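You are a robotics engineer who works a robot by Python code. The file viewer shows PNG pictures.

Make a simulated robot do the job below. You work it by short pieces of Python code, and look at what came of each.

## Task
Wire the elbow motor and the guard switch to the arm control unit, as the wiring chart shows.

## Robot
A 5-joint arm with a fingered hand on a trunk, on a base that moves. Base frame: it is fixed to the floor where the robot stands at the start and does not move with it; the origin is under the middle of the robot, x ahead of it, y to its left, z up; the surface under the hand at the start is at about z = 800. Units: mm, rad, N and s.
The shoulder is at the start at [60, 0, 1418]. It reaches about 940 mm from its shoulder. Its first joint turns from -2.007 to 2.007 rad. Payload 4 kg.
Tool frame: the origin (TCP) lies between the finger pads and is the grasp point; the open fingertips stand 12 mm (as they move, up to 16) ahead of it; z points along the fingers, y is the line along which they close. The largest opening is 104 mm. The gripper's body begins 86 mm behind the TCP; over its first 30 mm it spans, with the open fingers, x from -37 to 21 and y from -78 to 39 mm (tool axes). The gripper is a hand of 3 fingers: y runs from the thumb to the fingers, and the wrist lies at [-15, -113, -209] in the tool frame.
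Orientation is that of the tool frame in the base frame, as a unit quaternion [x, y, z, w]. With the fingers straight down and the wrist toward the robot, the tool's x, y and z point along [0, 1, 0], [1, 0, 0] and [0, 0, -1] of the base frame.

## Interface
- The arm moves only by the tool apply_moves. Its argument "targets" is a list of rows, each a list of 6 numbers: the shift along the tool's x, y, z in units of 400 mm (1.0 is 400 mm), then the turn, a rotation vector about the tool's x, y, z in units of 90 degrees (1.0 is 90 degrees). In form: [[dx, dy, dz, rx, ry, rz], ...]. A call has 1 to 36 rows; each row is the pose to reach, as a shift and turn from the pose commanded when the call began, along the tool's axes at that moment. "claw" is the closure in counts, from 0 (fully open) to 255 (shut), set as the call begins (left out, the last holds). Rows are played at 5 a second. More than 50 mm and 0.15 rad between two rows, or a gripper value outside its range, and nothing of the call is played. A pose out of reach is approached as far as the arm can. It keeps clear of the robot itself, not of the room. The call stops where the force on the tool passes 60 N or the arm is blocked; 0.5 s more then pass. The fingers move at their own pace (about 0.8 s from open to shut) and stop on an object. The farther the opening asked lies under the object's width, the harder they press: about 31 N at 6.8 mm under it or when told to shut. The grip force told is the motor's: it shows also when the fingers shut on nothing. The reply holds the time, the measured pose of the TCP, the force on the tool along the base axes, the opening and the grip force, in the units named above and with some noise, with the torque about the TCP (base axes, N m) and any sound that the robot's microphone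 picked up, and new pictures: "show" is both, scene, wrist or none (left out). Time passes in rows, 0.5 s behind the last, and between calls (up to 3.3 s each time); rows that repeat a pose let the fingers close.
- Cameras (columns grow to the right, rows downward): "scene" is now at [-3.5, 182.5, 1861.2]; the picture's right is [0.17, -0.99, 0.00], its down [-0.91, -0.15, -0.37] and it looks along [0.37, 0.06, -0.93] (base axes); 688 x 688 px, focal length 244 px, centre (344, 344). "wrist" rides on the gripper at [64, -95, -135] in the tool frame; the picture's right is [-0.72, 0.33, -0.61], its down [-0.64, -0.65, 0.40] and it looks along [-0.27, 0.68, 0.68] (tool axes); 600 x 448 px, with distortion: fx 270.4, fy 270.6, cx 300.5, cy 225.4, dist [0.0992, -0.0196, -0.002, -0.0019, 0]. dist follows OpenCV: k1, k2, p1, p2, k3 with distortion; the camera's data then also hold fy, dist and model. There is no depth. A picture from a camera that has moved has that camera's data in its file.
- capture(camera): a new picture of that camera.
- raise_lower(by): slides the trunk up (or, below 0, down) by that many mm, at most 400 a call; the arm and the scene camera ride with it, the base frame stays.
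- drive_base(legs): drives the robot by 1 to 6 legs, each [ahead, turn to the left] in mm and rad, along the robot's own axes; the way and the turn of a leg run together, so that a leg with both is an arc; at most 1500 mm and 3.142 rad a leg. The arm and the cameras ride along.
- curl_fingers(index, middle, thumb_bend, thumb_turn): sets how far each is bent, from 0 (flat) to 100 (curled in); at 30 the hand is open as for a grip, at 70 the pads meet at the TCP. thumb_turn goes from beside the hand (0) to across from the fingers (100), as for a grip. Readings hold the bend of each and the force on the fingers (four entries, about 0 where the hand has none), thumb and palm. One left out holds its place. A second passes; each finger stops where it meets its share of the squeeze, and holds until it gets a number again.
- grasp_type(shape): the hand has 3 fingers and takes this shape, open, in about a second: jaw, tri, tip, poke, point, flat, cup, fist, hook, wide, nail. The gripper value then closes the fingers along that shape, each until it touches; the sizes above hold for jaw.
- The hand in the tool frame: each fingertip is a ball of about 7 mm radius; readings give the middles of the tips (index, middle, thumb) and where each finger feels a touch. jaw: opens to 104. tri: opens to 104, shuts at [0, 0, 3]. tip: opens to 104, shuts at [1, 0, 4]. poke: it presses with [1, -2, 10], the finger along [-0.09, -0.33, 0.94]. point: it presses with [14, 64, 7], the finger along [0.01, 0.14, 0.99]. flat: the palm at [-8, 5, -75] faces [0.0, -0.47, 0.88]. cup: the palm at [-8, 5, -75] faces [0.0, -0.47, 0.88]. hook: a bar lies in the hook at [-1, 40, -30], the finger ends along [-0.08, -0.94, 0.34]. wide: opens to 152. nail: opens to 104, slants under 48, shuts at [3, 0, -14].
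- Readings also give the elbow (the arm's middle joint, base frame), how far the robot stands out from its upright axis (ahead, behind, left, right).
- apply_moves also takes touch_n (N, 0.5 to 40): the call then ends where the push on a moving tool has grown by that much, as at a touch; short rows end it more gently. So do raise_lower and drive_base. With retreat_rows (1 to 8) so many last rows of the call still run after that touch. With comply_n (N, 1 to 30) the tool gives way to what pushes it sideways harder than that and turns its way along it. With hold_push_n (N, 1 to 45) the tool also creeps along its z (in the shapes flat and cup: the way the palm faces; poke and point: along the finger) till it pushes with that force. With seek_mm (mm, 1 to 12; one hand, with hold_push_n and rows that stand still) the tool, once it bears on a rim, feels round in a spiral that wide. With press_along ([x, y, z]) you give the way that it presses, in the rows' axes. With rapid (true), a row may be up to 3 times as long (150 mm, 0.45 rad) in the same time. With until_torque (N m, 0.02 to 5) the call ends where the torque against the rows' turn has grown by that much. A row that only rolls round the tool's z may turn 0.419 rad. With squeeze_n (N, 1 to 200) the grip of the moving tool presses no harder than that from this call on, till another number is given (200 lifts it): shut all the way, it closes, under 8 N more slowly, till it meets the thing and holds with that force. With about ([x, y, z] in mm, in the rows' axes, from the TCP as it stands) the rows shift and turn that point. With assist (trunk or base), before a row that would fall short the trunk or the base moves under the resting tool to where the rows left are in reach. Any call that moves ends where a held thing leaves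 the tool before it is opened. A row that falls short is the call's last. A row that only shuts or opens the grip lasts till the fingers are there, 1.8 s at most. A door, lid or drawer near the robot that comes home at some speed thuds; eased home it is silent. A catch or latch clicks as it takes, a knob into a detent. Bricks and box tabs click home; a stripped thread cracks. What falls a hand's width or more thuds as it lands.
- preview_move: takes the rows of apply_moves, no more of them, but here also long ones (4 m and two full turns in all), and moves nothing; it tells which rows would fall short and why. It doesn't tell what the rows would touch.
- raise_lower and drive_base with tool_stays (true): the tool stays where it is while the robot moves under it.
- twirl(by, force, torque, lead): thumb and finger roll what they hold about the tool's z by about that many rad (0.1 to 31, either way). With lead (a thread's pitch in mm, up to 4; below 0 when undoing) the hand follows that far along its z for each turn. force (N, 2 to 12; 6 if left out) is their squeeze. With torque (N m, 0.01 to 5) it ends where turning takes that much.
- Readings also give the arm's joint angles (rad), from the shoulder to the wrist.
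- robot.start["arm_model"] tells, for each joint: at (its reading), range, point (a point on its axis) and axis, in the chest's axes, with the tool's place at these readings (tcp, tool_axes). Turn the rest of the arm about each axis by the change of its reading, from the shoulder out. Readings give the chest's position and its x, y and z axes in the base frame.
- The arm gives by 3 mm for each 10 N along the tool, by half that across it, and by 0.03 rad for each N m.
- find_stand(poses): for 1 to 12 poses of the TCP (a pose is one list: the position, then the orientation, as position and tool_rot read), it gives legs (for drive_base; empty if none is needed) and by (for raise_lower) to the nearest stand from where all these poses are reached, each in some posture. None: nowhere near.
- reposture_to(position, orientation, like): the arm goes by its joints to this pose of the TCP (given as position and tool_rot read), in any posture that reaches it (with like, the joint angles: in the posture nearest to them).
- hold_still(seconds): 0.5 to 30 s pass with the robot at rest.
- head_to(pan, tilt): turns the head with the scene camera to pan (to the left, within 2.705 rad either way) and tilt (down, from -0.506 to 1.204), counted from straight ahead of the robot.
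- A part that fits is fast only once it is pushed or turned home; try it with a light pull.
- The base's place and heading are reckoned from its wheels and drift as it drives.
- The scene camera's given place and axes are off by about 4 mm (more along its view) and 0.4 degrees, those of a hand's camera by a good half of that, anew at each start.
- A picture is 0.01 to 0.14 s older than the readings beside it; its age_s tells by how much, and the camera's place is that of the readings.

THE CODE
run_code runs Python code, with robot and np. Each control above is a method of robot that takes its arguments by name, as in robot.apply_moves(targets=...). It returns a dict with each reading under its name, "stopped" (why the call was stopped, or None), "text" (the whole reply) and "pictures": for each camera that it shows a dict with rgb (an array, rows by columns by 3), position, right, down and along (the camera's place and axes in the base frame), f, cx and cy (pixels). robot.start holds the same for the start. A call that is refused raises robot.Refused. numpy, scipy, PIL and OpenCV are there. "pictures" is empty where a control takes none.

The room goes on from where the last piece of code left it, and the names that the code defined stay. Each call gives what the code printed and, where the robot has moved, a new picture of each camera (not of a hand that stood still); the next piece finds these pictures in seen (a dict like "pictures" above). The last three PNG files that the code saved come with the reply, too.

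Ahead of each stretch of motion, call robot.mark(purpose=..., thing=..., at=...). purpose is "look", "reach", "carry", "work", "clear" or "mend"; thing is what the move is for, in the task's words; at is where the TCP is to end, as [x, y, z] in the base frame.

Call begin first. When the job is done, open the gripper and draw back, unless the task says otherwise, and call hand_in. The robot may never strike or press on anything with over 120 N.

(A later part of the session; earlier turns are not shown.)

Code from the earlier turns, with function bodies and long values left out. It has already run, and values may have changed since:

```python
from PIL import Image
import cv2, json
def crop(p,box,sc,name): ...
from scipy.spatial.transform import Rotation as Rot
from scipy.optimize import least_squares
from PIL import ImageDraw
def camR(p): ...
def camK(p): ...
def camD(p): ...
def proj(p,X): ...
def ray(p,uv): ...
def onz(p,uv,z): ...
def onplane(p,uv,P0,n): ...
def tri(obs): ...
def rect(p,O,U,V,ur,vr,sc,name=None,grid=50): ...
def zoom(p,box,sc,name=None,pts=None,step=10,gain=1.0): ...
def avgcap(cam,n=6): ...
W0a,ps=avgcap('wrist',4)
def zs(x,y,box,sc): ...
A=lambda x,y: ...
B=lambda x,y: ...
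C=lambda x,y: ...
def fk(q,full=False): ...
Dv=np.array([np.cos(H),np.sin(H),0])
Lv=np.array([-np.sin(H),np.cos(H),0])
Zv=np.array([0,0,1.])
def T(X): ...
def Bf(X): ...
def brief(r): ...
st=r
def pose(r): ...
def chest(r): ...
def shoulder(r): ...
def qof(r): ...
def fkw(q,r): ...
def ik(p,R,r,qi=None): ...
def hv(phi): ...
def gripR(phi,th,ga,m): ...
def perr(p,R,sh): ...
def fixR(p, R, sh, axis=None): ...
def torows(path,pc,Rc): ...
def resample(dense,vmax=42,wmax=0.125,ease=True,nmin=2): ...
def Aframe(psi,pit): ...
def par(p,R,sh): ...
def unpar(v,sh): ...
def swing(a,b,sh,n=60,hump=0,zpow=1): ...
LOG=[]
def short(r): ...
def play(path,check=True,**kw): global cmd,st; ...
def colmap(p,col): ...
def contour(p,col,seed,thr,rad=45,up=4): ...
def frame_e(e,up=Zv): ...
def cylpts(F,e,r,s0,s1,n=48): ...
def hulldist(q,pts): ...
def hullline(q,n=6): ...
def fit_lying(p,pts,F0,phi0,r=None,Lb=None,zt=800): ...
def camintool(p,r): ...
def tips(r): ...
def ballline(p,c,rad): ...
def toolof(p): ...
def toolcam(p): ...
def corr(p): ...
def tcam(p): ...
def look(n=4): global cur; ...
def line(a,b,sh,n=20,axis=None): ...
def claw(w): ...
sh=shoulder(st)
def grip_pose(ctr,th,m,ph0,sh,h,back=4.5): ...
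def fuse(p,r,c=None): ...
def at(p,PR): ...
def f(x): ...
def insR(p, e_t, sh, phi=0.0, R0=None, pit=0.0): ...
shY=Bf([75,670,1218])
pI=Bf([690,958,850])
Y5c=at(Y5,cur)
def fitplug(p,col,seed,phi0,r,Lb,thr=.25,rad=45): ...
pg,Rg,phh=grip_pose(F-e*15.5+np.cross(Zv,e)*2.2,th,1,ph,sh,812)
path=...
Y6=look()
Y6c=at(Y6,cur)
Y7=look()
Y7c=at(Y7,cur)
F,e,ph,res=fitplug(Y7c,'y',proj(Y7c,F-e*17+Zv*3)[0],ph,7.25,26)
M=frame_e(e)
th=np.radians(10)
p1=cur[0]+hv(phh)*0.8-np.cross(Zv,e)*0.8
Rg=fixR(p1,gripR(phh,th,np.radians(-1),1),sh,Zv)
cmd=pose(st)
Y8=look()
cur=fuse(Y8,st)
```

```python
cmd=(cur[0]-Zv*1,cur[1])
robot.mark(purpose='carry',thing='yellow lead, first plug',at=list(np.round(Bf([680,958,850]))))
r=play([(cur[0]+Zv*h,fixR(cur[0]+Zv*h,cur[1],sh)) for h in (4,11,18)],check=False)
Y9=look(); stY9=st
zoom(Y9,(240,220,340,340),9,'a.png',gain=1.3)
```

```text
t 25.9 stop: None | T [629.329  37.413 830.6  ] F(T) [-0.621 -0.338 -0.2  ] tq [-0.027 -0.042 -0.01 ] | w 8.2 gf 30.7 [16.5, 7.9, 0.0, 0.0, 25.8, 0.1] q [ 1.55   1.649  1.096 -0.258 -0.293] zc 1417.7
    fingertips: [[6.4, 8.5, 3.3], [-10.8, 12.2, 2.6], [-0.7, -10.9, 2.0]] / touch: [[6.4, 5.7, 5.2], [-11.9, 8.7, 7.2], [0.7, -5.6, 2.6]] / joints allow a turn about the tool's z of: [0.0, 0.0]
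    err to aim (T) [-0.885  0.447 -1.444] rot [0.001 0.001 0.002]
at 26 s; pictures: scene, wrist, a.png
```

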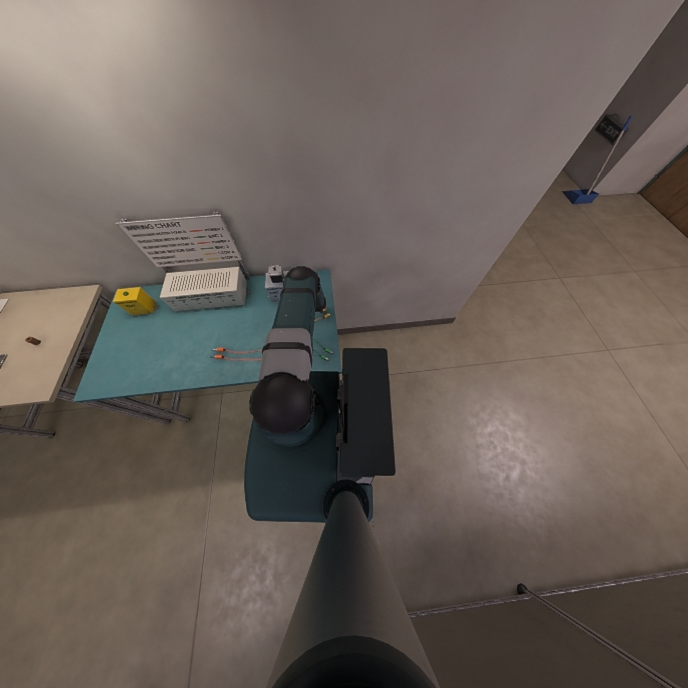

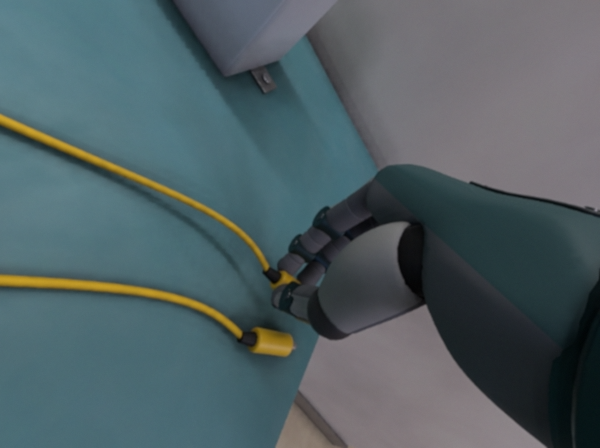

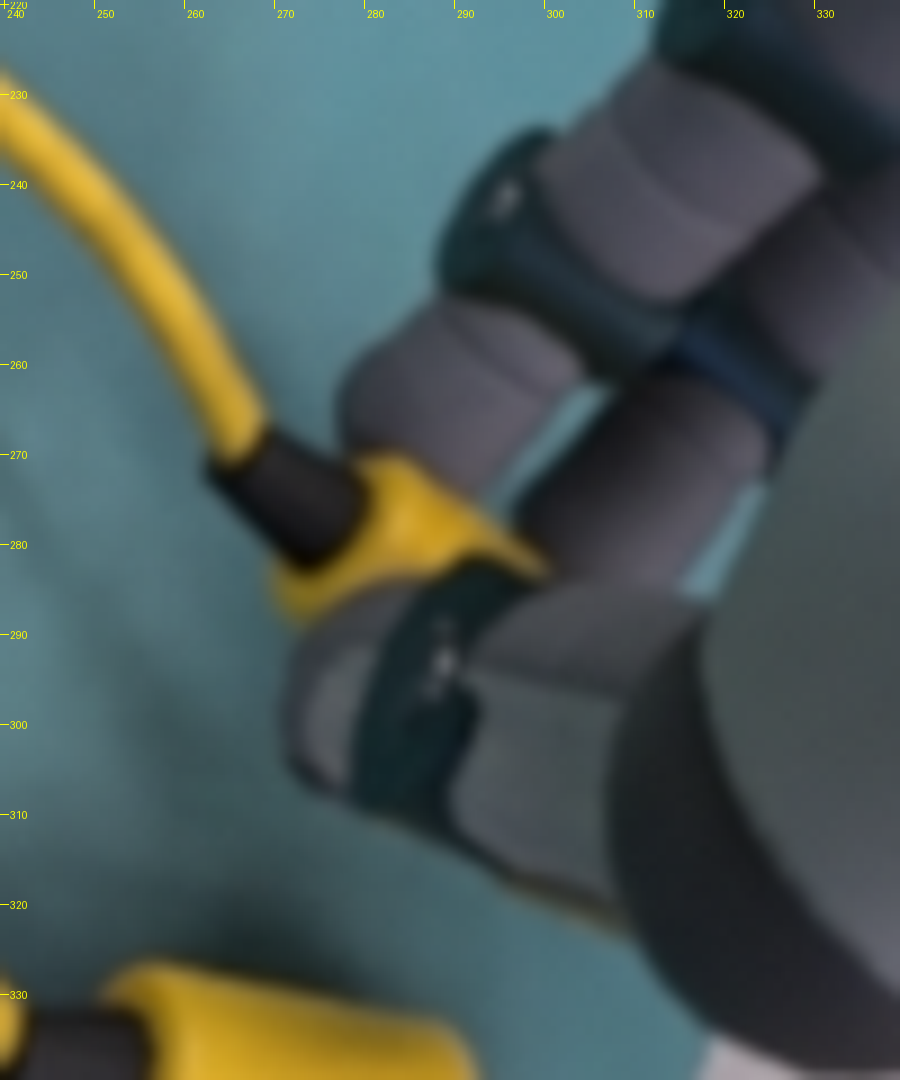

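```python
def conepts(F,e,s0,r0,s1,r1): return np.r_[cylpts(F,e,r0,s0,s0)[:48],cylpts(F,e,r1,s1,s1)[:48]]
def darkcont(p,seed,thr,rad=16,up=4):
    a=np.asarray(p['rgb'],float); m=-(a[...,1]*.7+a[...,0]*.3); u,v=int(seed[0]),int(seed[1]); x0,y0=u-rad,v-rad
    sub=cv2.resize(m[y0:v+rad,x0:u+rad].astype(np.float32),None,fx=up,fy=up,interpolation=cv2.INTER_CUBIC)
    n,lab=cv2.connectedComponents((sub>-thr).astype(np.uint8)); k=lab[int((seed[1]-y0)*up),int((seed[0]-x0)*up)]
    c=max(cv2.findContours((lab==k).astype(np.uint8),cv2.RETR_EXTERNAL,cv2.CHAIN_APPROX_NONE)[0],key=len)[:,0,:].astype(float)
    return ((c+.5)/up-.5+[x0,y0])[::3]
print(Y9['rgb'][275,272],Y9['rgb'][280,264],Y9['rgb'][266,274],Y9['rgb'][280,279])
# boot of the free twin, for size
Y9c=at(Y9,fuse(Y9,stY9,cmd))
F2,e2,ph2,res=fitplug(Y9c,'y',(272,342),np.radians(-55),7.25,26); print(T(F2),np.degrees(ph2),res)
ims=[]
for (pp,FF,ee,box) in [(Y9c,F2,e2,(230,315,305,365)),(Y5c,)+fitplug(Y5c,'y',(260,299),np.radians(-67),7.25,26)[:2]+((220,268,295,322),)]:
    ims.append(zoom(pp,box,12,pts=np.r_[hullline(proj(pp,cylpts(FF,ee,7.25,-26,0))),hullline(proj(pp,conepts(FF,ee,-26,4.4,-36,3.2))),hullline(proj(pp,cylpts(FF,ee,1.8,0,9.5)))],gain=1.6))
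I=Image.new('RGB',(900,1250)); I.paste(ims[0],(0,0)); I.paste(ims[1],(0,602)); I.save('a.png')
```

```text
[25.5  24.25 26.75] [56.25 80.75 86.  ] [56.5  81.25 87.5 ] [77.5 61.  16. ]
[611.811   0.882 807.25 ] -60.85440662022897 0.3356435459267004
at 26 s; pictures: a.png
```

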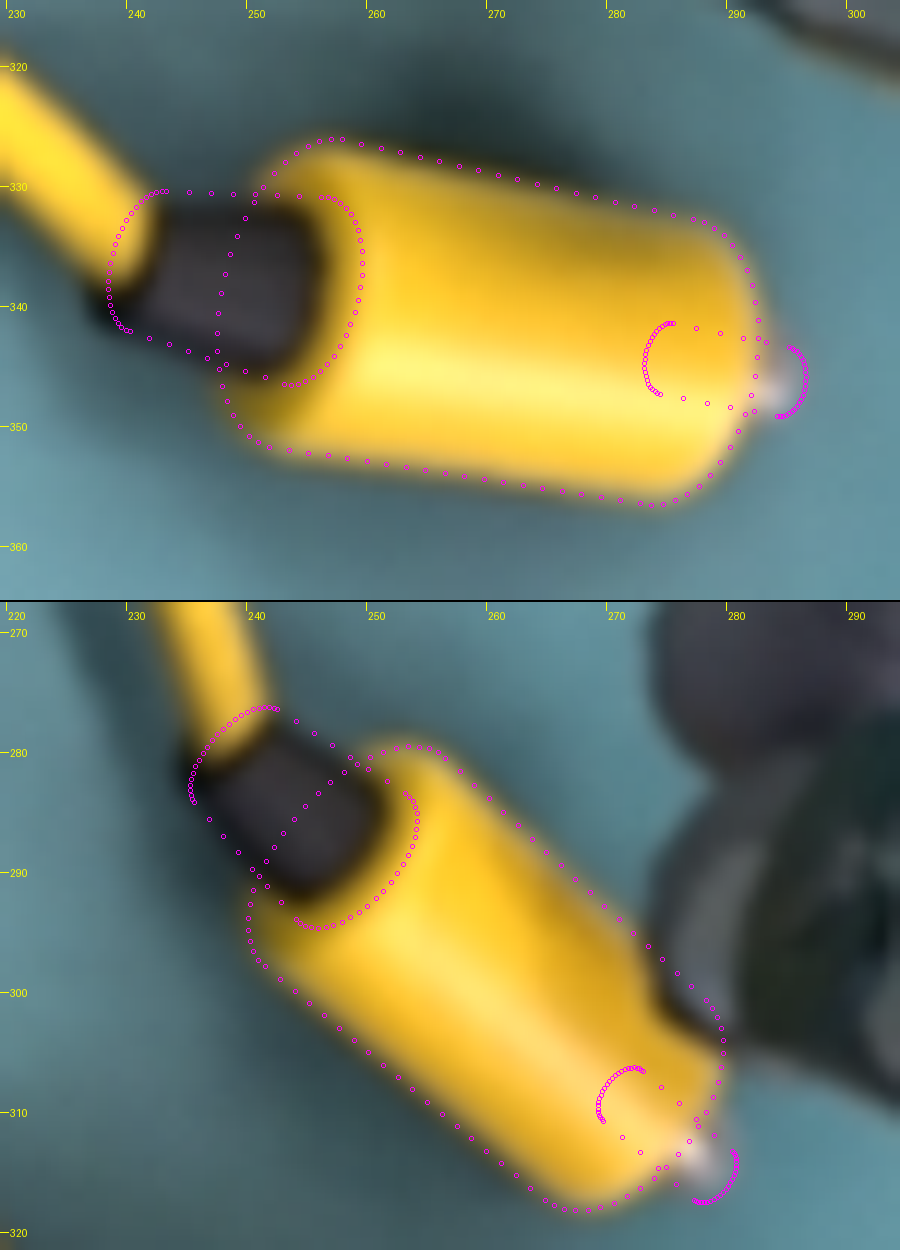

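```python
YB=(-27.6,4.1,-36.8,3.1)
def thumbfree(pts): # keep contour points away from the thumb's edge
    u,v=pts.T; return pts[((v<271+(u-284)*0.78+2.0)&(u>281)&(u<299.5))|((u<272.5)&(v>282.5)&(v<287.5))]
def fit_held(p,F0,e0,lying=None,sel=thumbfree,seed=(285,277),bseed=(273,276),thr=.25,prior=(.5,.02)):
    pc=tcam(p); a=sel(contour(p,'y',seed,thr)); b=darkcont(p,bseed,45)
    M0=frame_e(e0,np.array([0,0,-1.]))
    def un(x):
        e=e0+M0[:,1]*x[3]+M0[:,2]*x[4]; e/=np.linalg.norm(e); return F0+M0@x[:3]-e0*20+e*20,e
    def f(x):
        F_,e_=un(x); o=[hulldist(proj(pc,cylpts(F_,e_,7.25,-26,0)),a),.7*hulldist(proj(pc,conepts(F_,e_,*YB)),b)]
        if lying is not None:
            P,R=lying; o.append(np.array([30*((P+R@F_)[2]-807.25),1000*(R@e_)[2]]))
        else: o.append(np.r_[x[:3]/prior[0],x[3:]/prior[1]]*.6)
        return np.concatenate(o)
    o=least_squares(f,np.zeros(5),loss='soft_l1',f_scale=.4,x_scale=[1,1,1,.05,.05]); F_,e_=un(o.x)
    I=zoom(pc,(252,255,322,315),12,pts=np.r_[hullline(proj(pc,cylpts(F_,e_,7.25,-26,0))),hullline(proj(pc,conepts(F_,e_,*YB))),hullline(proj(pc,cylpts(F_,e_,1.8,0,9.5)))],gain=1.8)
    d=ImageDraw.Draw(I)
    for u,v in np.r_[a,b]: x,y=(u-252+.5)*12,(v-255+.5)*12; d.ellipse([x-1,y-1,x+1,y+1],fill=(0,255,255))
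    return F_,e_,np.median(np.abs(o.fun)),I
P8,R8=cur
F0=R8.T@(Bf([634,18,807.25])-P8); e0=R8.T@hv(np.radians(-72))
Ft,et,res,I1=fit_held(Y8,F0,e0,lying=cur); print(Ft,et,res,'axis at TCP',Ft-et*(Ft@et))
Ft9,et9,res,I2=fit_held(Y9,Ft,et); print(Ft9,et9,res)
I1.save('a.png'); I2.save('b.png')
for c in [[6.4,5.7,5.2],[-11.9,8.7,7.2],[0.7,-5.6,2.6],[6.4,8.5,3.3],[-10.2,11.7,2.8],[-0.7,-10.9,2]]:
    d=np.array(c)-Ft9; print(d@et9,np.linalg.norm(d-et9*(d@et9)))
```

```text
[-23.056  19.142  28.801] [-0.922  0.352  0.162] 3.248990999133315 axis at TCP [ 7.054  7.663 23.508]
[-23.719  16.701  30.202] [-0.929  0.244  0.28 ] 0.7358942470191592
-37.64918493101098 15.356102803103708
-19.36580385870366 18.914618405543504
-35.839235476870186 23.896368615680814
-37.49870133006314 17.08717347126376
-21.445142322555903 22.332721603198046
-35.99928147568415 28.12628938647058
at 26 s; pictures: a.png, b.png
```

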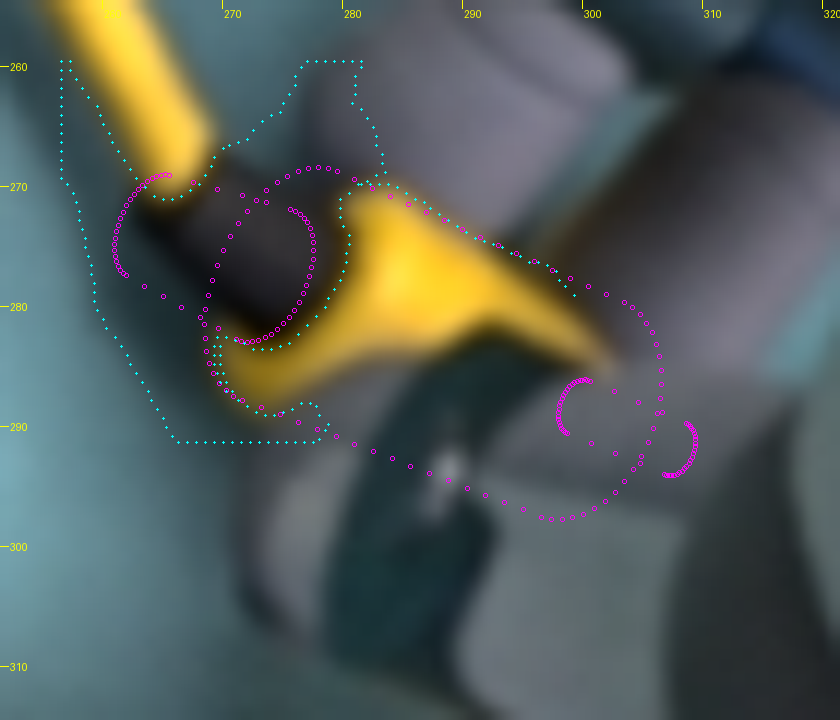

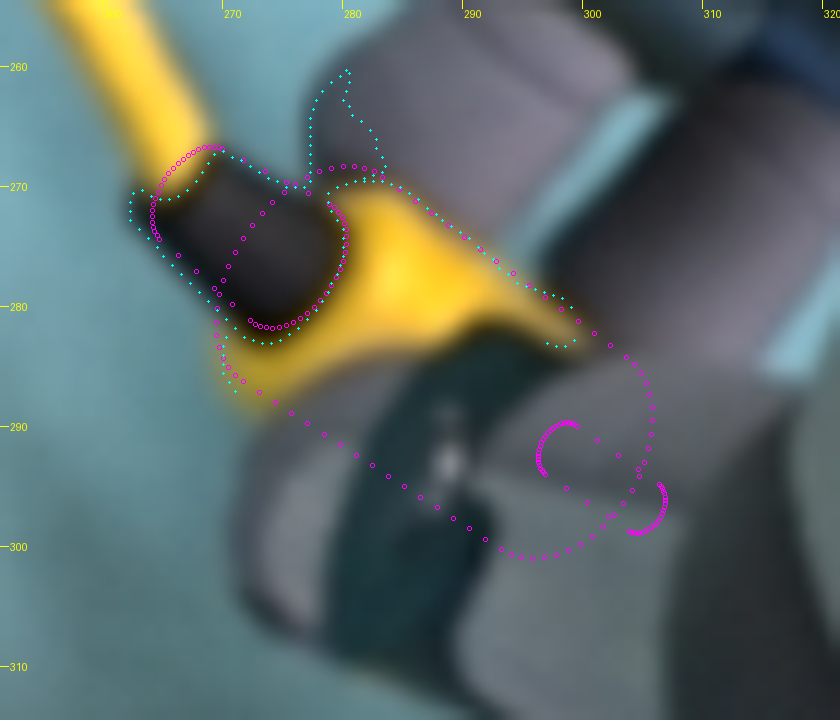

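```python
def fit_held2(p,body,boot,F0,e0,touch=None,lying=None,dims=(7.25,26,YB,9.5,1.8),box=(252,255,322,315),sc=12,wl=(2,80),td=None):
    pc=tcam(p); rr,LL,BT,pl,pr=dims; M0=frame_e(e0,np.array([0,0,-1.]))
    a=np.array([zs(x,y,box,sc) for x,y in body]); b=np.array([zs(x,y,box,sc) for x,y in boot])
    def un(x):
        e=e0+M0[:,1]*x[3]+M0[:,2]*x[4]; e/=np.linalg.norm(e); return F0+M0@x[:3]-e0*20+e*20,e
    def f(x):
        F_,e_=un(x); o=[hulldist(proj(pc,cylpts(F_,e_,rr,-LL,0)),a)/.6,hulldist(proj(pc,conepts(F_,e_,*BT)),b)/.7]
        if lying is not None:
            P,R=lying; o.append(np.array([wl[0]*((P+R@(F_-20*e_))[2]-800-rr),wl[1]*(R@e_)[2]]))
        if touch is not None:
            d=np.array(touch)-F_; o.append((np.linalg.norm(d-np.outer(d@e_,e_),axis=1)-(td or rr-.9))/.7)
        return np.concatenate(o)
    o=least_squares(f,np.zeros(5),x_scale=[1,1,1,.05,.05]); F_,e_=un(o.x)
    cov=np.linalg.inv(o.jac.T@o.jac); print('sd',np.sqrt(np.diag(cov)),'res',o.fun.round(1))
    I=zoom(pc,box,sc,pts=np.r_[hullline(proj(pc,cylpts(F_,e_,rr,-LL,0))),hullline(proj(pc,conepts(F_,e_,*BT))),hullline(proj(pc,cylpts(F_,e_,pr,0,pl)))],gain=1.8)
    return F_,e_,I
body=[(208,340),(215,380),(330,178),(365,172),(392,180),(430,207),(505,258),(520,270),(570,310)]
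boot=[(228,153),(255,168),(285,185),(135,232),(170,268),(205,300),(343,240),(325,295),(290,325),(255,333),(127,205)]
tch=[[6.1,5.7,5.15],[-12,8.4,7.35],[.75,-6.3,3.2]]
Ft,et,I=fit_held2(Y9,body,boot,np.array([-19,2.5,10.]),np.array([-.977,.13,.17]),touch=tch,lying=(P8,R8)); I.save('a.png')
print(Ft,et,'tip',Ft+9.5*et)
Ftb,etb,I=fit_held2(Y9,body,boot,np.array([-19,2.5,10.]),np.array([-.977,.13,.17]),touch=None,lying=(P8,R8)); print(Ftb,etb,'tip',Ftb+9.5*etb)
```

```text
sd [0.311 0.265 0.315 0.019 0.012] res [ 0.6  0.7 -0.7 -0.1  0.8  0.7  0.8  0.6 -0.1  1.   0.8  0.6 -0.6 -0.4 -0.2  0.5  0.5 -0.3 -0.7  0.8 17.8 -2.   4.3  6.1 13.9]
[-21.146  10.194  20.002] [-0.956  0.22   0.195] tip [-30.227  12.284  21.85 ]
sd [0.416 0.37  0.486 0.019 0.012] res [ 1.3  2.  -1.   0.1  1.2  1.   0.7  0.5 -0.3  1.1  0.9  0.5  0.3  0.4  0.7  1.3  1.5  0.8  0.5  1.5  0.6 -0.4]
[-24.712  16.782  28.922] [-0.959  0.225  0.174] tip [-33.819  18.925  30.577]
at 26 s; pictures: a.png
```

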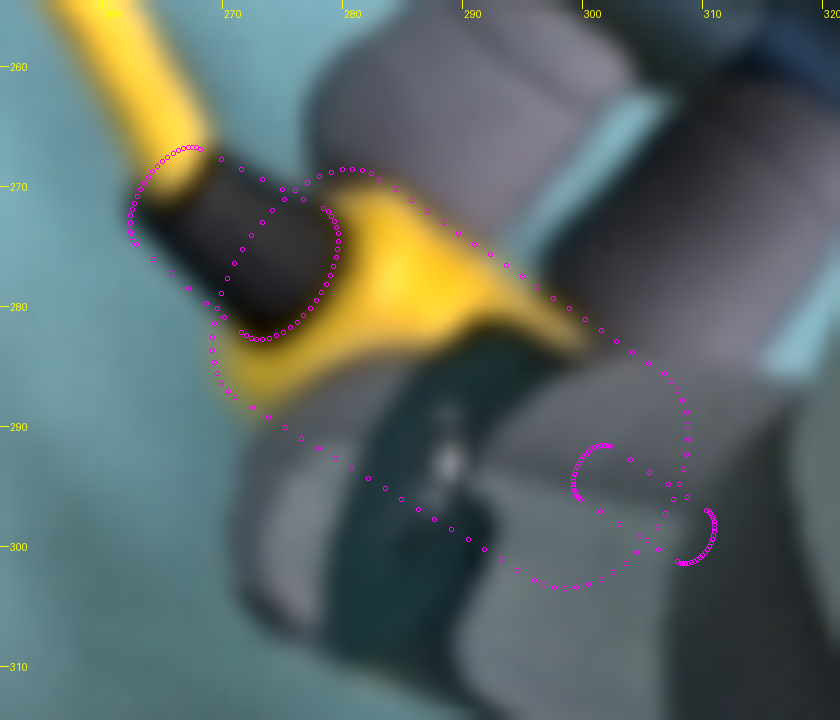

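```python
def look(n=4):
    p,_=avgcap('wrist',n); return p
P8,R8=fuse(Y8,LOG[-2]); print(T(P8))
Ft,et,I=fit_held2(Y9,body,boot,np.array([-19,2.5,10.]),np.array([-.977,.13,.17]),touch=tch,lying=(P8,R8)); I.save('a.png')
print(Ft,et,'tip',Ft+9.5*et)
Ftb,etb,I=fit_held2(Y9,body,boot,np.array([-19,2.5,10.]),np.array([-.977,.13,.17]),touch=None,lying=(P8,R8)); print(Ftb,etb,'tip',Ftb+9.5*etb)
```

```text
[630.214  36.966 814.044]
sd [0.327 0.269 0.372 0.016 0.012] res [ 0.6 -0.  -0.3 -0.7 -0.5 -0.3  0.3  0.2 -0.1 -0.4 -0.4 -0.5 -0.6 -0.2 -0.2 -0.2  0.2 -0.4 -1.  -0.2 -0.1 -0.   0.8  0.6  0.6]
[-18.083   2.847  10.176] [-0.971  0.164  0.172] tip [-27.31    4.408  11.809]
sd [0.393 0.372 0.483 0.018 0.012] res [ 0.6 -0.1 -0.2 -0.6 -0.4 -0.2  0.4  0.3  0.1 -0.4 -0.5 -0.5 -0.6 -0.2 -0.2 -0.2  0.2 -0.4 -1.  -0.3 -0.2  0. ]
[-18.103   2.729  10.185] [-0.972  0.16   0.172] tip [-27.337   4.25   11.817]
at 26 s; pictures: a.png
```

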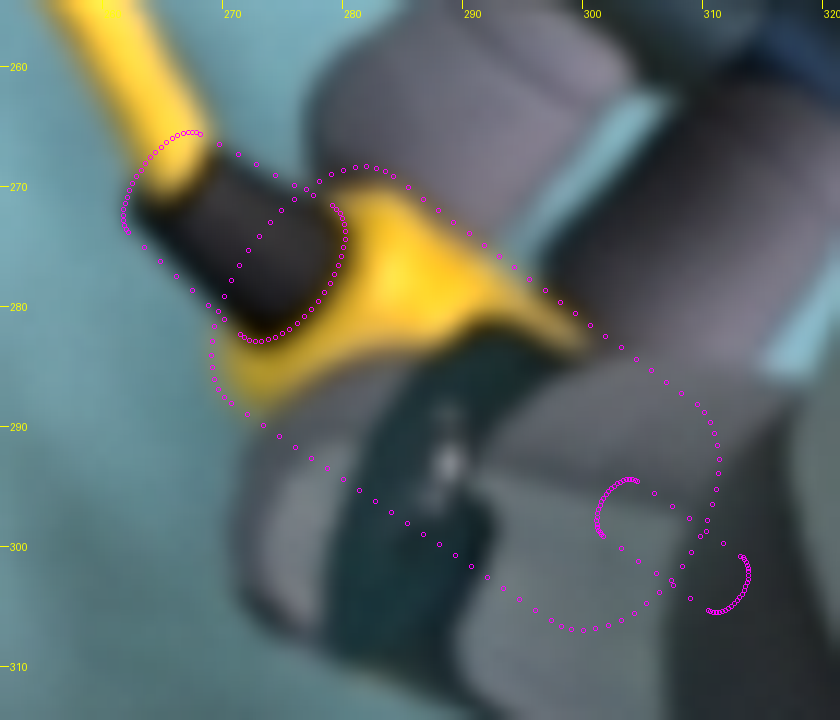

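```python
RI=insR(pI,et,shY); vI=par(pI,RI,shY); print(np.degrees(vI[[0,3,4]]),vI[1])
v0=par(*cmd,sh)
vc=np.array([v0[0]+0.04,545,880,vI[3],vI[4]]); car=unpar(vc,sh); print(T(car[0]),T(car[1]@et))
path=resample(swing(cmd,car,sh,zpow=.7),vmax=25,wmax=.11)
r=play(path)
r=robot.raise_lower(by=-190,tool_stays=True); st=r; short(r); print(r['text'][-300:])
Y10=look()
zoom(Y10,(252,255,322,315),12,'a.png',pts=np.r_[hullline(proj(tcam(Y10),cylpts(Ft,et,7.25,-26,0))),hullline(proj(tcam(Y10),conepts(Ft,et,*YB)))],gain=1.8)
```

```text
[  6.655  74.621 -60.452] 645.7189308799394
[588.595  37.13  880.   ] [ 0.857 -0.516  0.   ]
t 28.1 stop: None | T [587.579  36.93  879.6  ] F(T) [-0.107 -0.573  0.5  ] tq [-0.007  0.019  0.   ] | w 8.1 gf 31.4 [16.2, 7.2, 0.0, 0.1, 22.5, 0.1] q [ 1.51   1.491  1.148  0.23  -1.056] zc 1417.7
    fingertips: [[6.4, 8.5, 3.3], [-11.4, 11.2, 3.2], [0.9, -10.8, 2.3]] / touch: [[5.9, 5.7, 4.4], [-12.2, 6.6, 8.3], [2.1, -6.5, 3.6]] / joints allow a turn about the tool's z of: [0.0, 0.0]
    err to aim (T) [-1.017 -0.2   -0.4  ] rot [ 0.001 -0.002 -0.   ]
t 30.6 stop: the held thing left the tool; the commanded pose is now the measured one | T [588.096  37.549 880.4  ] F(T) [-0.554 -1.38   0.6  ] tq [ 0.015  0.016 -0.02 ] | w 0.0 gf 31.3 [0.1, 0.0, 0.1, 0.0, 0.1, 0.1] q [ 1.51   1.471  1.168  0.232 -1.054] zc 1412.3
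    fingertips: [[6.2, 5.3, 5.9], [-10.9, 3.9, 3.7], [-1.5, -4.2, 3.5]] / heard: thud / stopped: the held thing left the tool; the commanded pose is now the measured one
nds out: [286.0, 286.0, 326.0, 623.0]
chest position: [21.1, 36.8, 1412.3]
chest axes: [[0.4682, 0.8836, 0.0], [-0.8836, 0.4682, 0.0001], [0.0001, -0.0001, 1.0]]
head pan, tilt: [-1.55, 1.1]
heard: thud
stops so far: 1
stopped: the held thing left the tool; the commanded pose is now the measured one
at 31 s; pictures: scene, wrist, a.png
```

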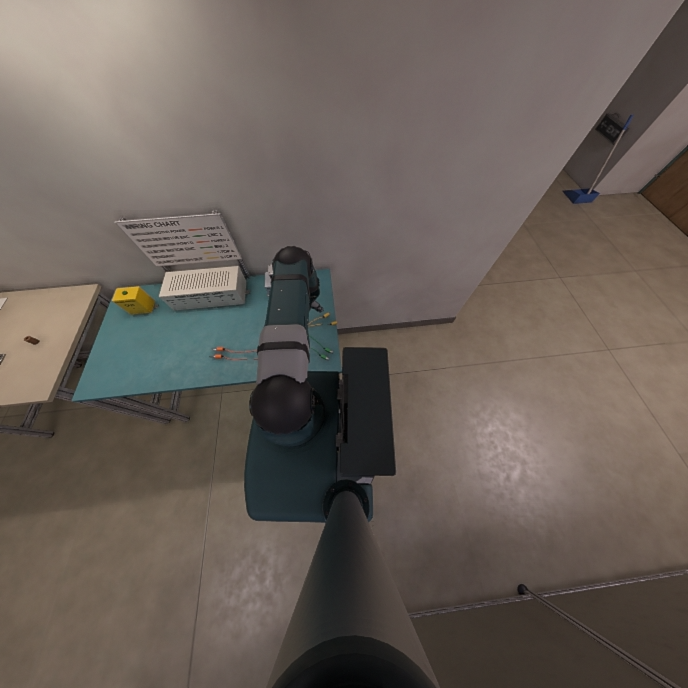

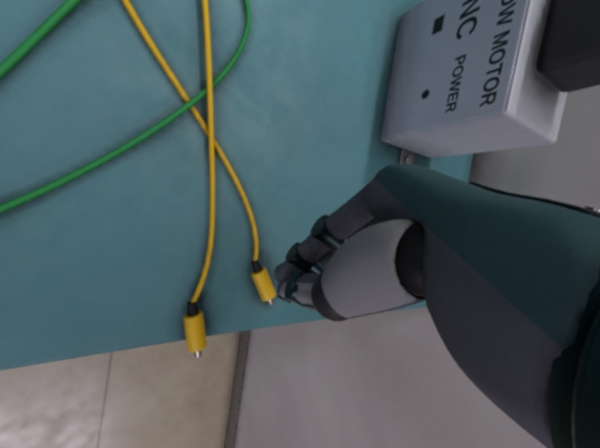

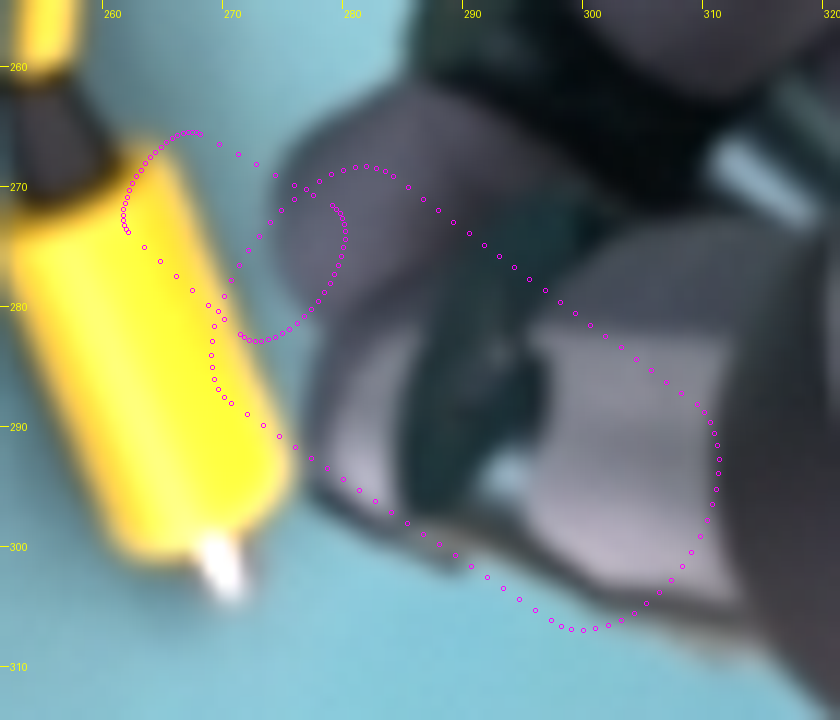

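```python
cur=fuse(Y10,st); Y10c=at(Y10,cur); print(T(cur[0]))
FA,eA,phA,res=fitplug(Y10c,'y',(195,332),np.radians(-90),7.25,26); print('edge plug',T(FA),np.degrees(phA),res)
FB,eB,phB,res=fitplug(Y10c,'y',(264,285),np.radians(-60),7.25,26); print('other',T(FB),np.degrees(phB),res)
print([T(onz(Y10c,uv,800)) for uv in [(2,369),(150,345),(230,333),(300,321)]])
zoom(Y10c,(160,240,300,380),7,'a.png',pts=np.r_[hullline(proj(Y10c,cylpts(FA,eA,7.25,-26,0))),hullline(proj(Y10c,cylpts(FB,eB,7.25,-26,0))),proj(Y10c,[FA+eA*k for k in (0,4,8,12)])],gain=1.2)
zoom(W0a,(255,395,335,448),12,'b.png',gain=1.5)
zoom(Y10c,(380,0,500,150),7,'c.png',gain=1.5)
tc=tcam(Y9)
for nm,uv,x in [('idx DIP',(297,251),6),('idx PIP',(323,224),6),('thumb IP',(286,297),0),('thumb MCP',(322,312),0)]: print(nm,onplane(tc,uv,np.array([x,0,0.]),np.array([1.,0,0])))
```

```text
[588.808  37.971 880.858]
edge plug [555.754 -34.992 807.25 ] -76.80919602983573 0.15550758808110743
other [613.015   1.758 807.25 ] -59.92529719347497 0.20335343696348218
[array([452.424, -31.45 , 800.   ]), array([524.295, -31.39 , 800.   ]), array([584.278, -31.761, 800.   ]), array([657.464, -29.645, 800.   ])]
idx DIP [ 6.    20.532 -1.642]
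idx PIP [  6.    36.26 -21.85]
thumb IP [  0.    -12.947  -2.217]
thumb MCP [  0.    -31.82  -42.365]
at 31 s; pictures: a.png, b.png, c.png
```

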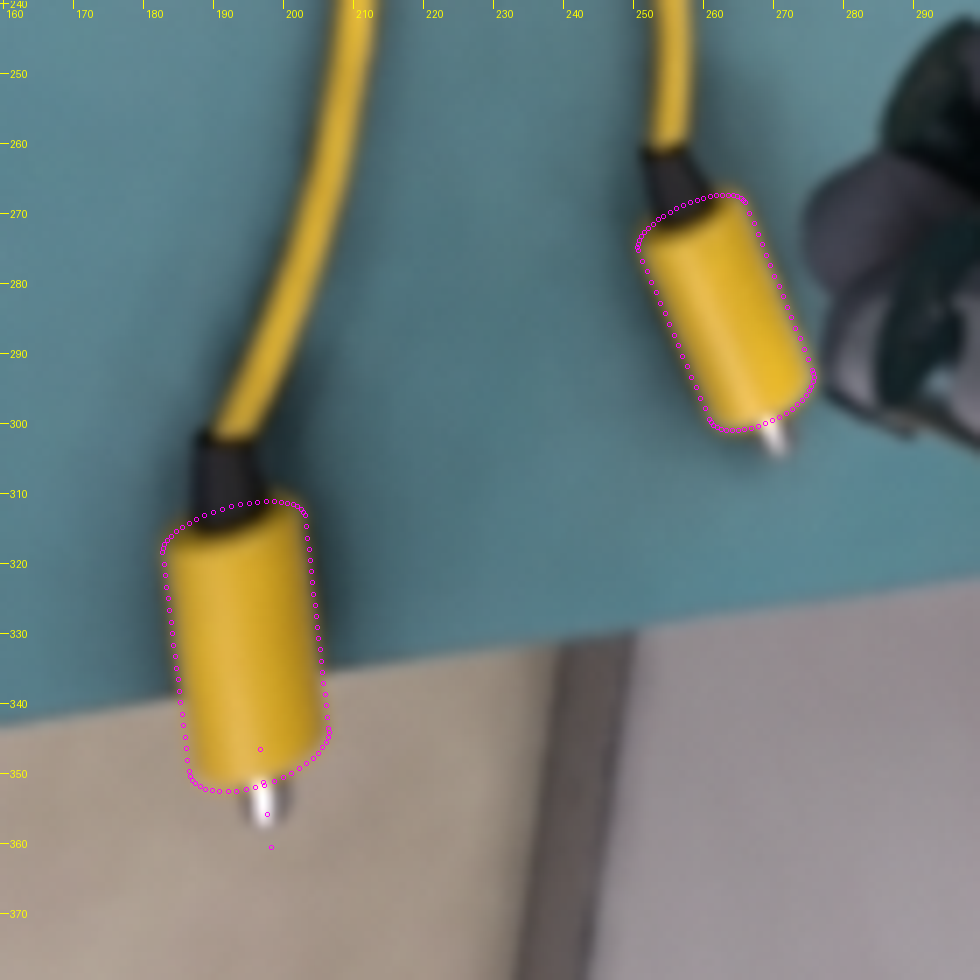

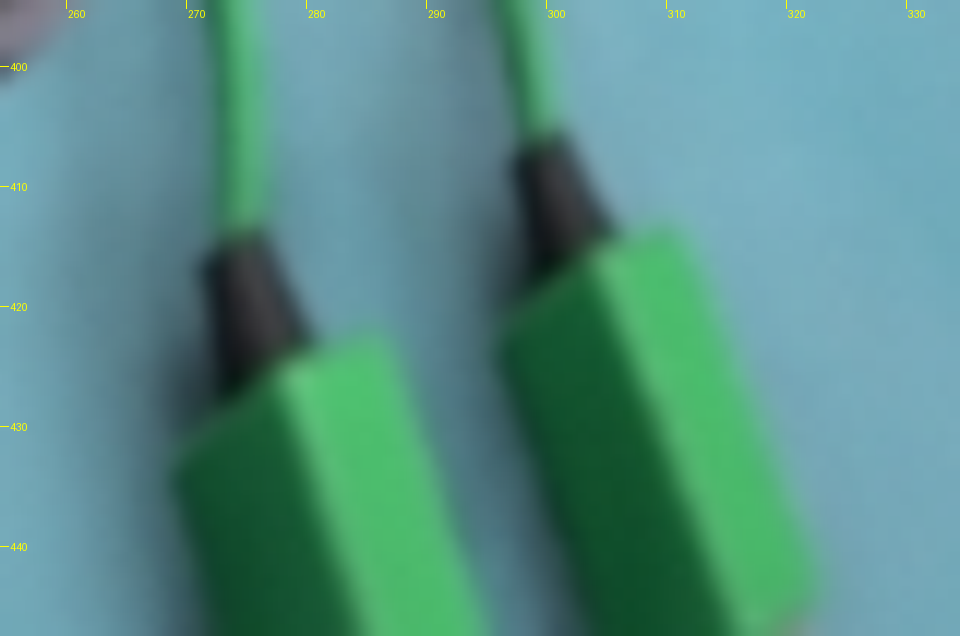

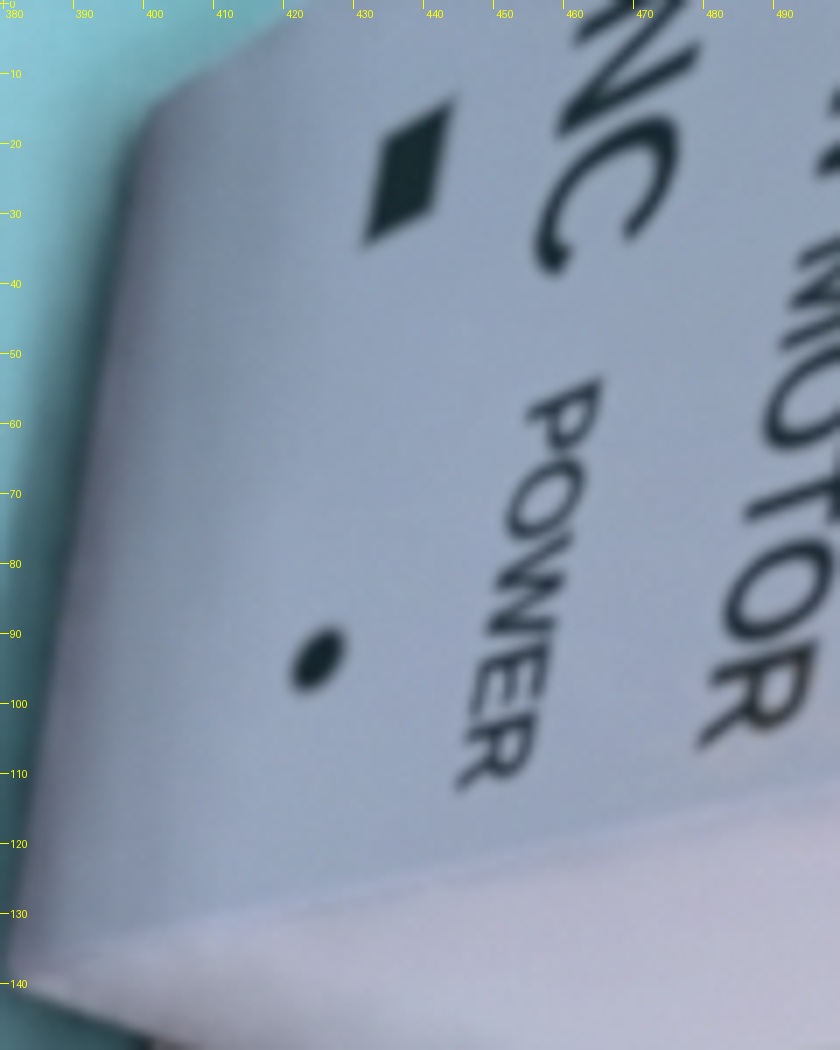

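```python
Bz=lambda x,y:zs(x,y,(255,395),12)
for nm,(b_,t_,f_,fr) in {'g_far':((497,333),(603,253),(682,226),(826,590)),'g_near':((170,472),(290,368),(385,330),None)}.items():
    pb=onz(W0a,Bz(*b_),800); d=ray(W0a,Bz(*t_)); o=W0a['position']; k=np.dot(pb[:2]-o[:2],d[:2])/np.dot(d[:2],d[:2]); pt=o+k*d
    pf=onz(W0a,Bz(*f_),pt[2]); print(nm,T(pb),T(pt),'width',np.linalg.norm(pf-pt), 'len',None if fr is None else np.linalg.norm(onz(W0a,Bz(*fr),pt[2])-pf))
robot.mark(purpose='mend',thing='yellow lead, first plug',at=list(np.round(FA-eA*20)))
r=robot.grasp_type(shape='nail'); st=r; short(r); print(r['bend'])
Yn=look(2); zoom(Yn,(200,130,480,430),3.5,'a.png',gain=1.5,step=20)
```

```text
g_far [406.653  34.474 800.   ] [406.518  34.175 813.813] width 11.519168901024276 len 26.575990440150964
g_near [372.41   57.116 800.   ] [372.492  57.314 814.861] width 11.293801836086752 len None
t 31.6 stop: None | T [588.096  37.549 880.4  ] F(T) [ 0.129 -0.059 -0.6  ] tq [0.006 0.013 0.01 ] | w 95.6 gf 0.0 [0.0, 0.0, 0.1, 0.1, 0.0, 0.1] q [ 1.51   1.471  1.169  0.232 -1.054] zc 1412.3
    fingertips: [[1.2, 55.1, 4.5], [-8.8, -4.4, -46.1], [-1.4, -50.8, 4.5]]
[33.0, 93.0, 33.0, 99.0]
at 32 s; pictures: scene, wrist, a.png
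```

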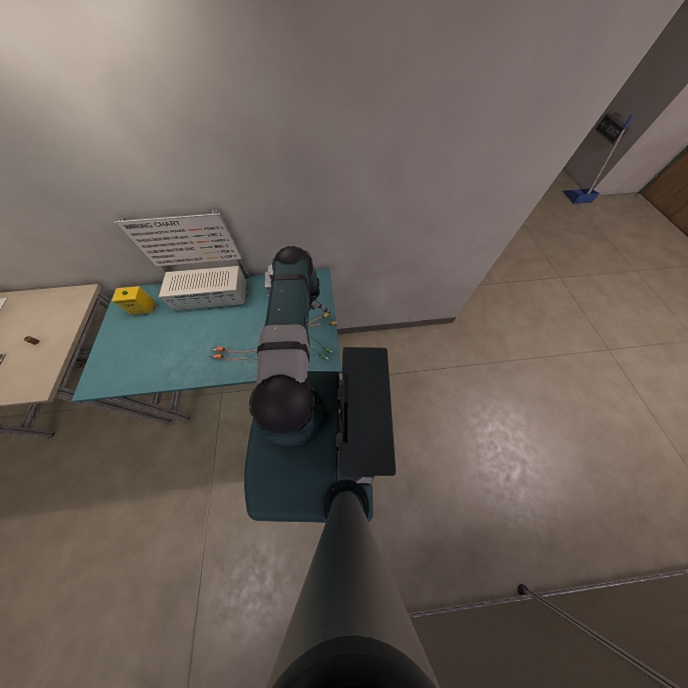

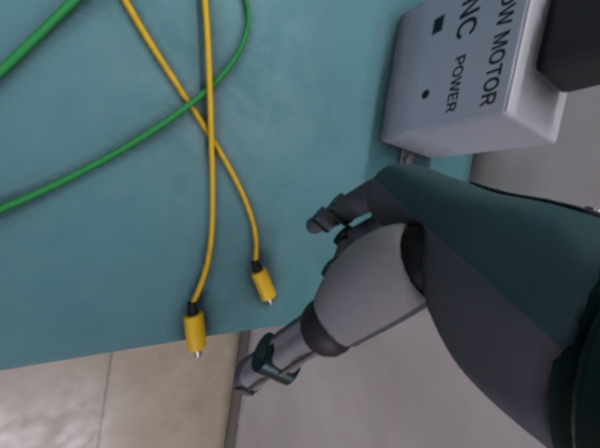

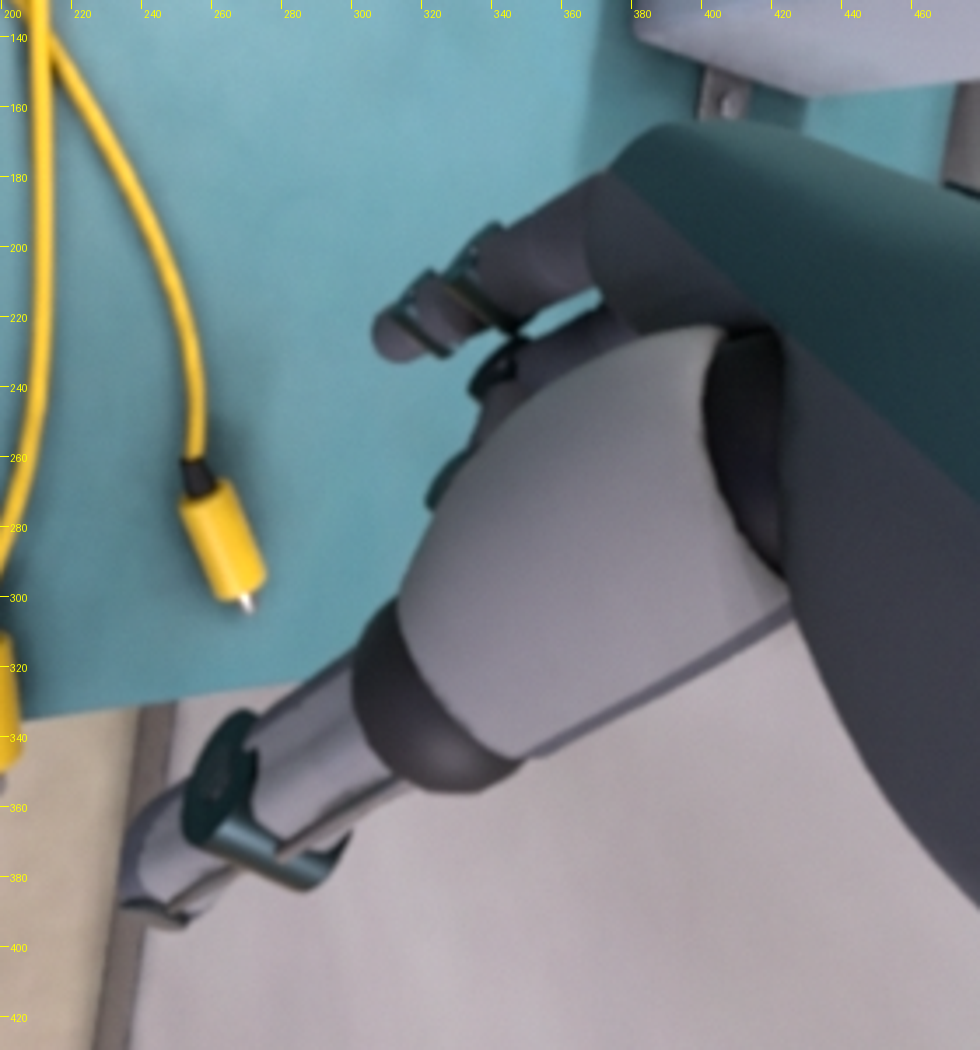

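```python
def pinch_pose(C,th,m,ph0,sh,pt,ga=0.):
    # tool pose that puts the tool point pt at C, leaning th, yawed so that it is reachable
    R=gripR(ph0,th,ga,m)
    for _ in range(4):
        p=C-R@pt; R=fixR(p,R,sh,Zv)
    eh=np.cross(m*R[:,1],Zv); return C-R@pt,R,np.arctan2(eh@Lv,eh@Dv)
sh=shoulder(st); cmd=cur; th=np.radians(15)
C=FA-eA*20
pg,Rg,phh=pinch_pose(C+Zv*32,th,1,phA,sh,np.array([2.,0,-12])); print(T(pg),np.degrees(phh))
path=resample(swing(cmd,(pg,Rg),sh,zpow=1.5),vmax=25,wmax=.11)
r=play(path,claw=claw(28)); print(r['bend'])
Y11=look(); stY11=st; cur=fuse(Y11,st,cmd); Y11c=at(Y11,cur)
zoom(Y11,(230,190,390,350),6,'a.png',gain=1.8,pts=np.concatenate([ballline(tcam(Y11),np.array(c),7) for c in st['fingertips']]))
```

```text
[551.737 -20.527 828.177] -83.77086733562064
t 34.1 stop: None | T [552.107 -22.033 827.2  ] F(T) [-0.091  0.82   0.4  ] tq [0.002 0.022 0.01 ] | w 27.9 gf 0.0 [0.0, 0.0, 0.0, 0.1, 0.0, 0.0] q [ 1.662  1.56   1.424 -0.531 -0.415] zc 1412.4
    fingertips: [[2.7, 21.2, -13.9], [-9.5, -4.0, -47.1], [1.7, -22.4, -15.7]] / joints allow a turn about the tool's z of: [0.0, 0.0]
    err to aim (T) [ 0.37  -1.503 -0.977] rot [ 0.004  0.002 -0.003]
[71.0, 93.0, 50.0, 100.0]
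at 34 s; pictures: scene, wrist, a.png
```

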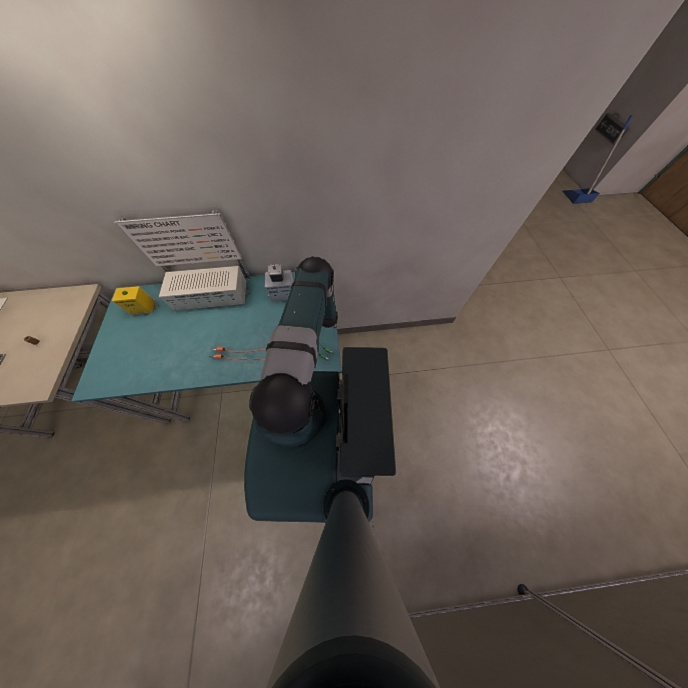

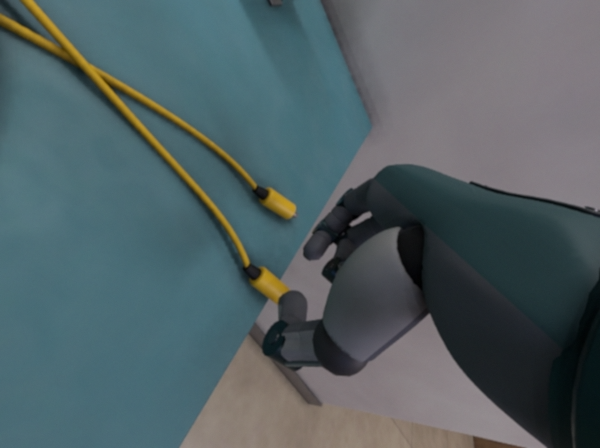

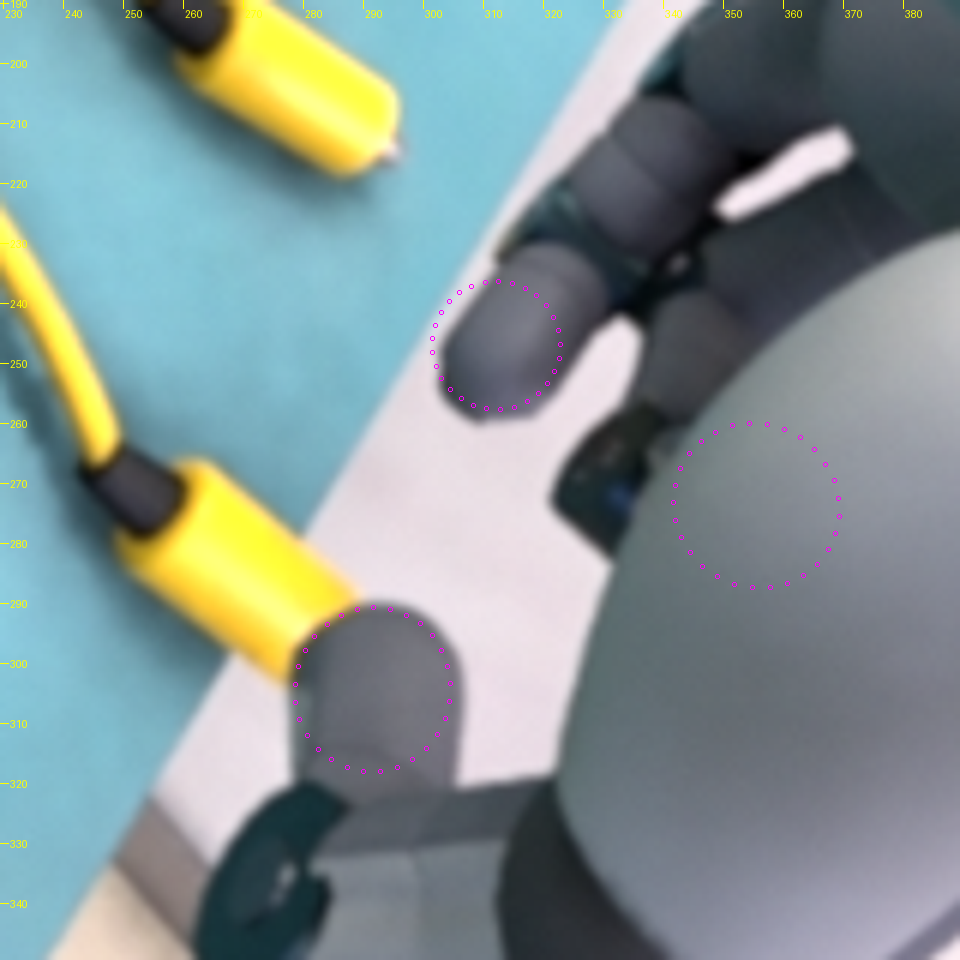

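```python
FA,eA,phA,res=fitplug(Y11c,'y',(268,283),phA,7.25,26); print(T(FA),np.degrees(phA),res)
ptn=np.array([2.2,-.6,-14.8]); C=FA-eA*20
pg,Rg,phh=pinch_pose(C+Zv*8,th,1,phA,sh,ptn); print(T(pg),np.degrees(phh))
cmd=cur
r=play([(pg+Zv*h,Rg) for h in (18,9,3,0)],check=False)
r=play([cmd]*5,check=False,hold_push_n=3,press_along=list(cmd[1].T@-Zv))
Y12=look(); stY12=st; cur=fuse(Y12,st); Y12c=at(Y12,cur)
FA,eA,phA,res=fitplug(Y12c,'y',proj(Y12c,FA-eA*18+Zv*3)[0],phA,7.25,26); print(T(FA),np.degrees(phA),res)
M=frame_e(eA); print('tips',(cur[0]+np.array(st['fingertips'])@cur[1].T-FA)@M,'TCP',T(cur[0]))
zoom(Y12,(260,220,370,340),8,'a.png',gain=1.6,pts=hullline(proj(Y12c,cylpts(FA,eA,7.25,-26,0))))
```

```text
[555.664 -35.491 807.25 ] -76.21467034673444 0.3593729914117034
[552.128 -21.925 801.524] -83.90366125614713
t 35.3 stop: None | T [552.257 -22.724 802.2  ] F(T) [-0.525  0.552 -0.3  ] tq [-0.01   0.028  0.   ] | w 27.9 gf 0.0 [0.0, 0.0, 0.1, 0.0, 0.0, 0.0] q [ 1.665  1.637  1.337 -0.518 -0.419] zc 1412.4
    fingertips: [[2.7, 21.2, -13.9], [-9.5, -4.0, -47.1], [1.7, -22.4, -15.7]] / joints allow a turn about the tool's z of: [0.0, 0.0]
    err to aim (T) [ 0.13  -0.798  0.676] rot [ 0.001  0.004 -0.002]
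t 36.6 stop: None | T [551.063 -22.955 795.   ] F(T) [-0.597 -0.115 -0.2  ] tq [-0.012 -0.026  0.01 ] | w 27.9 gf 0.0 [0.0, 0.0, 0.0, 0.0, 0.0, 0.0] q [ 1.663  1.656  1.314 -0.515 -0.419] zc 1412.3
    mean force: [0.09, -0.19, 0.06] / fingertips: [[2.7, 21.2, -13.9], [-9.5, -4.0, -47.1], [1.7, -22.4, -15.7]] / joints allow a turn about the tool's z of: [0.0, 0.0]
    err to aim (T) [-1.065 -1.029 -6.524] rot [ 0.001  0.004 -0.001]
[555.724 -35.315 807.25 ] -77.08226113551851 0.31386771348918785
tips [[-17.609  20.759   1.821]
 [-17.386  -4.54   37.12 ]
 [-22.311 -22.583   3.951]] TCP [551.555 -21.909 796.4  ]
at 37 s; pictures: scene, wrist, a.png
```

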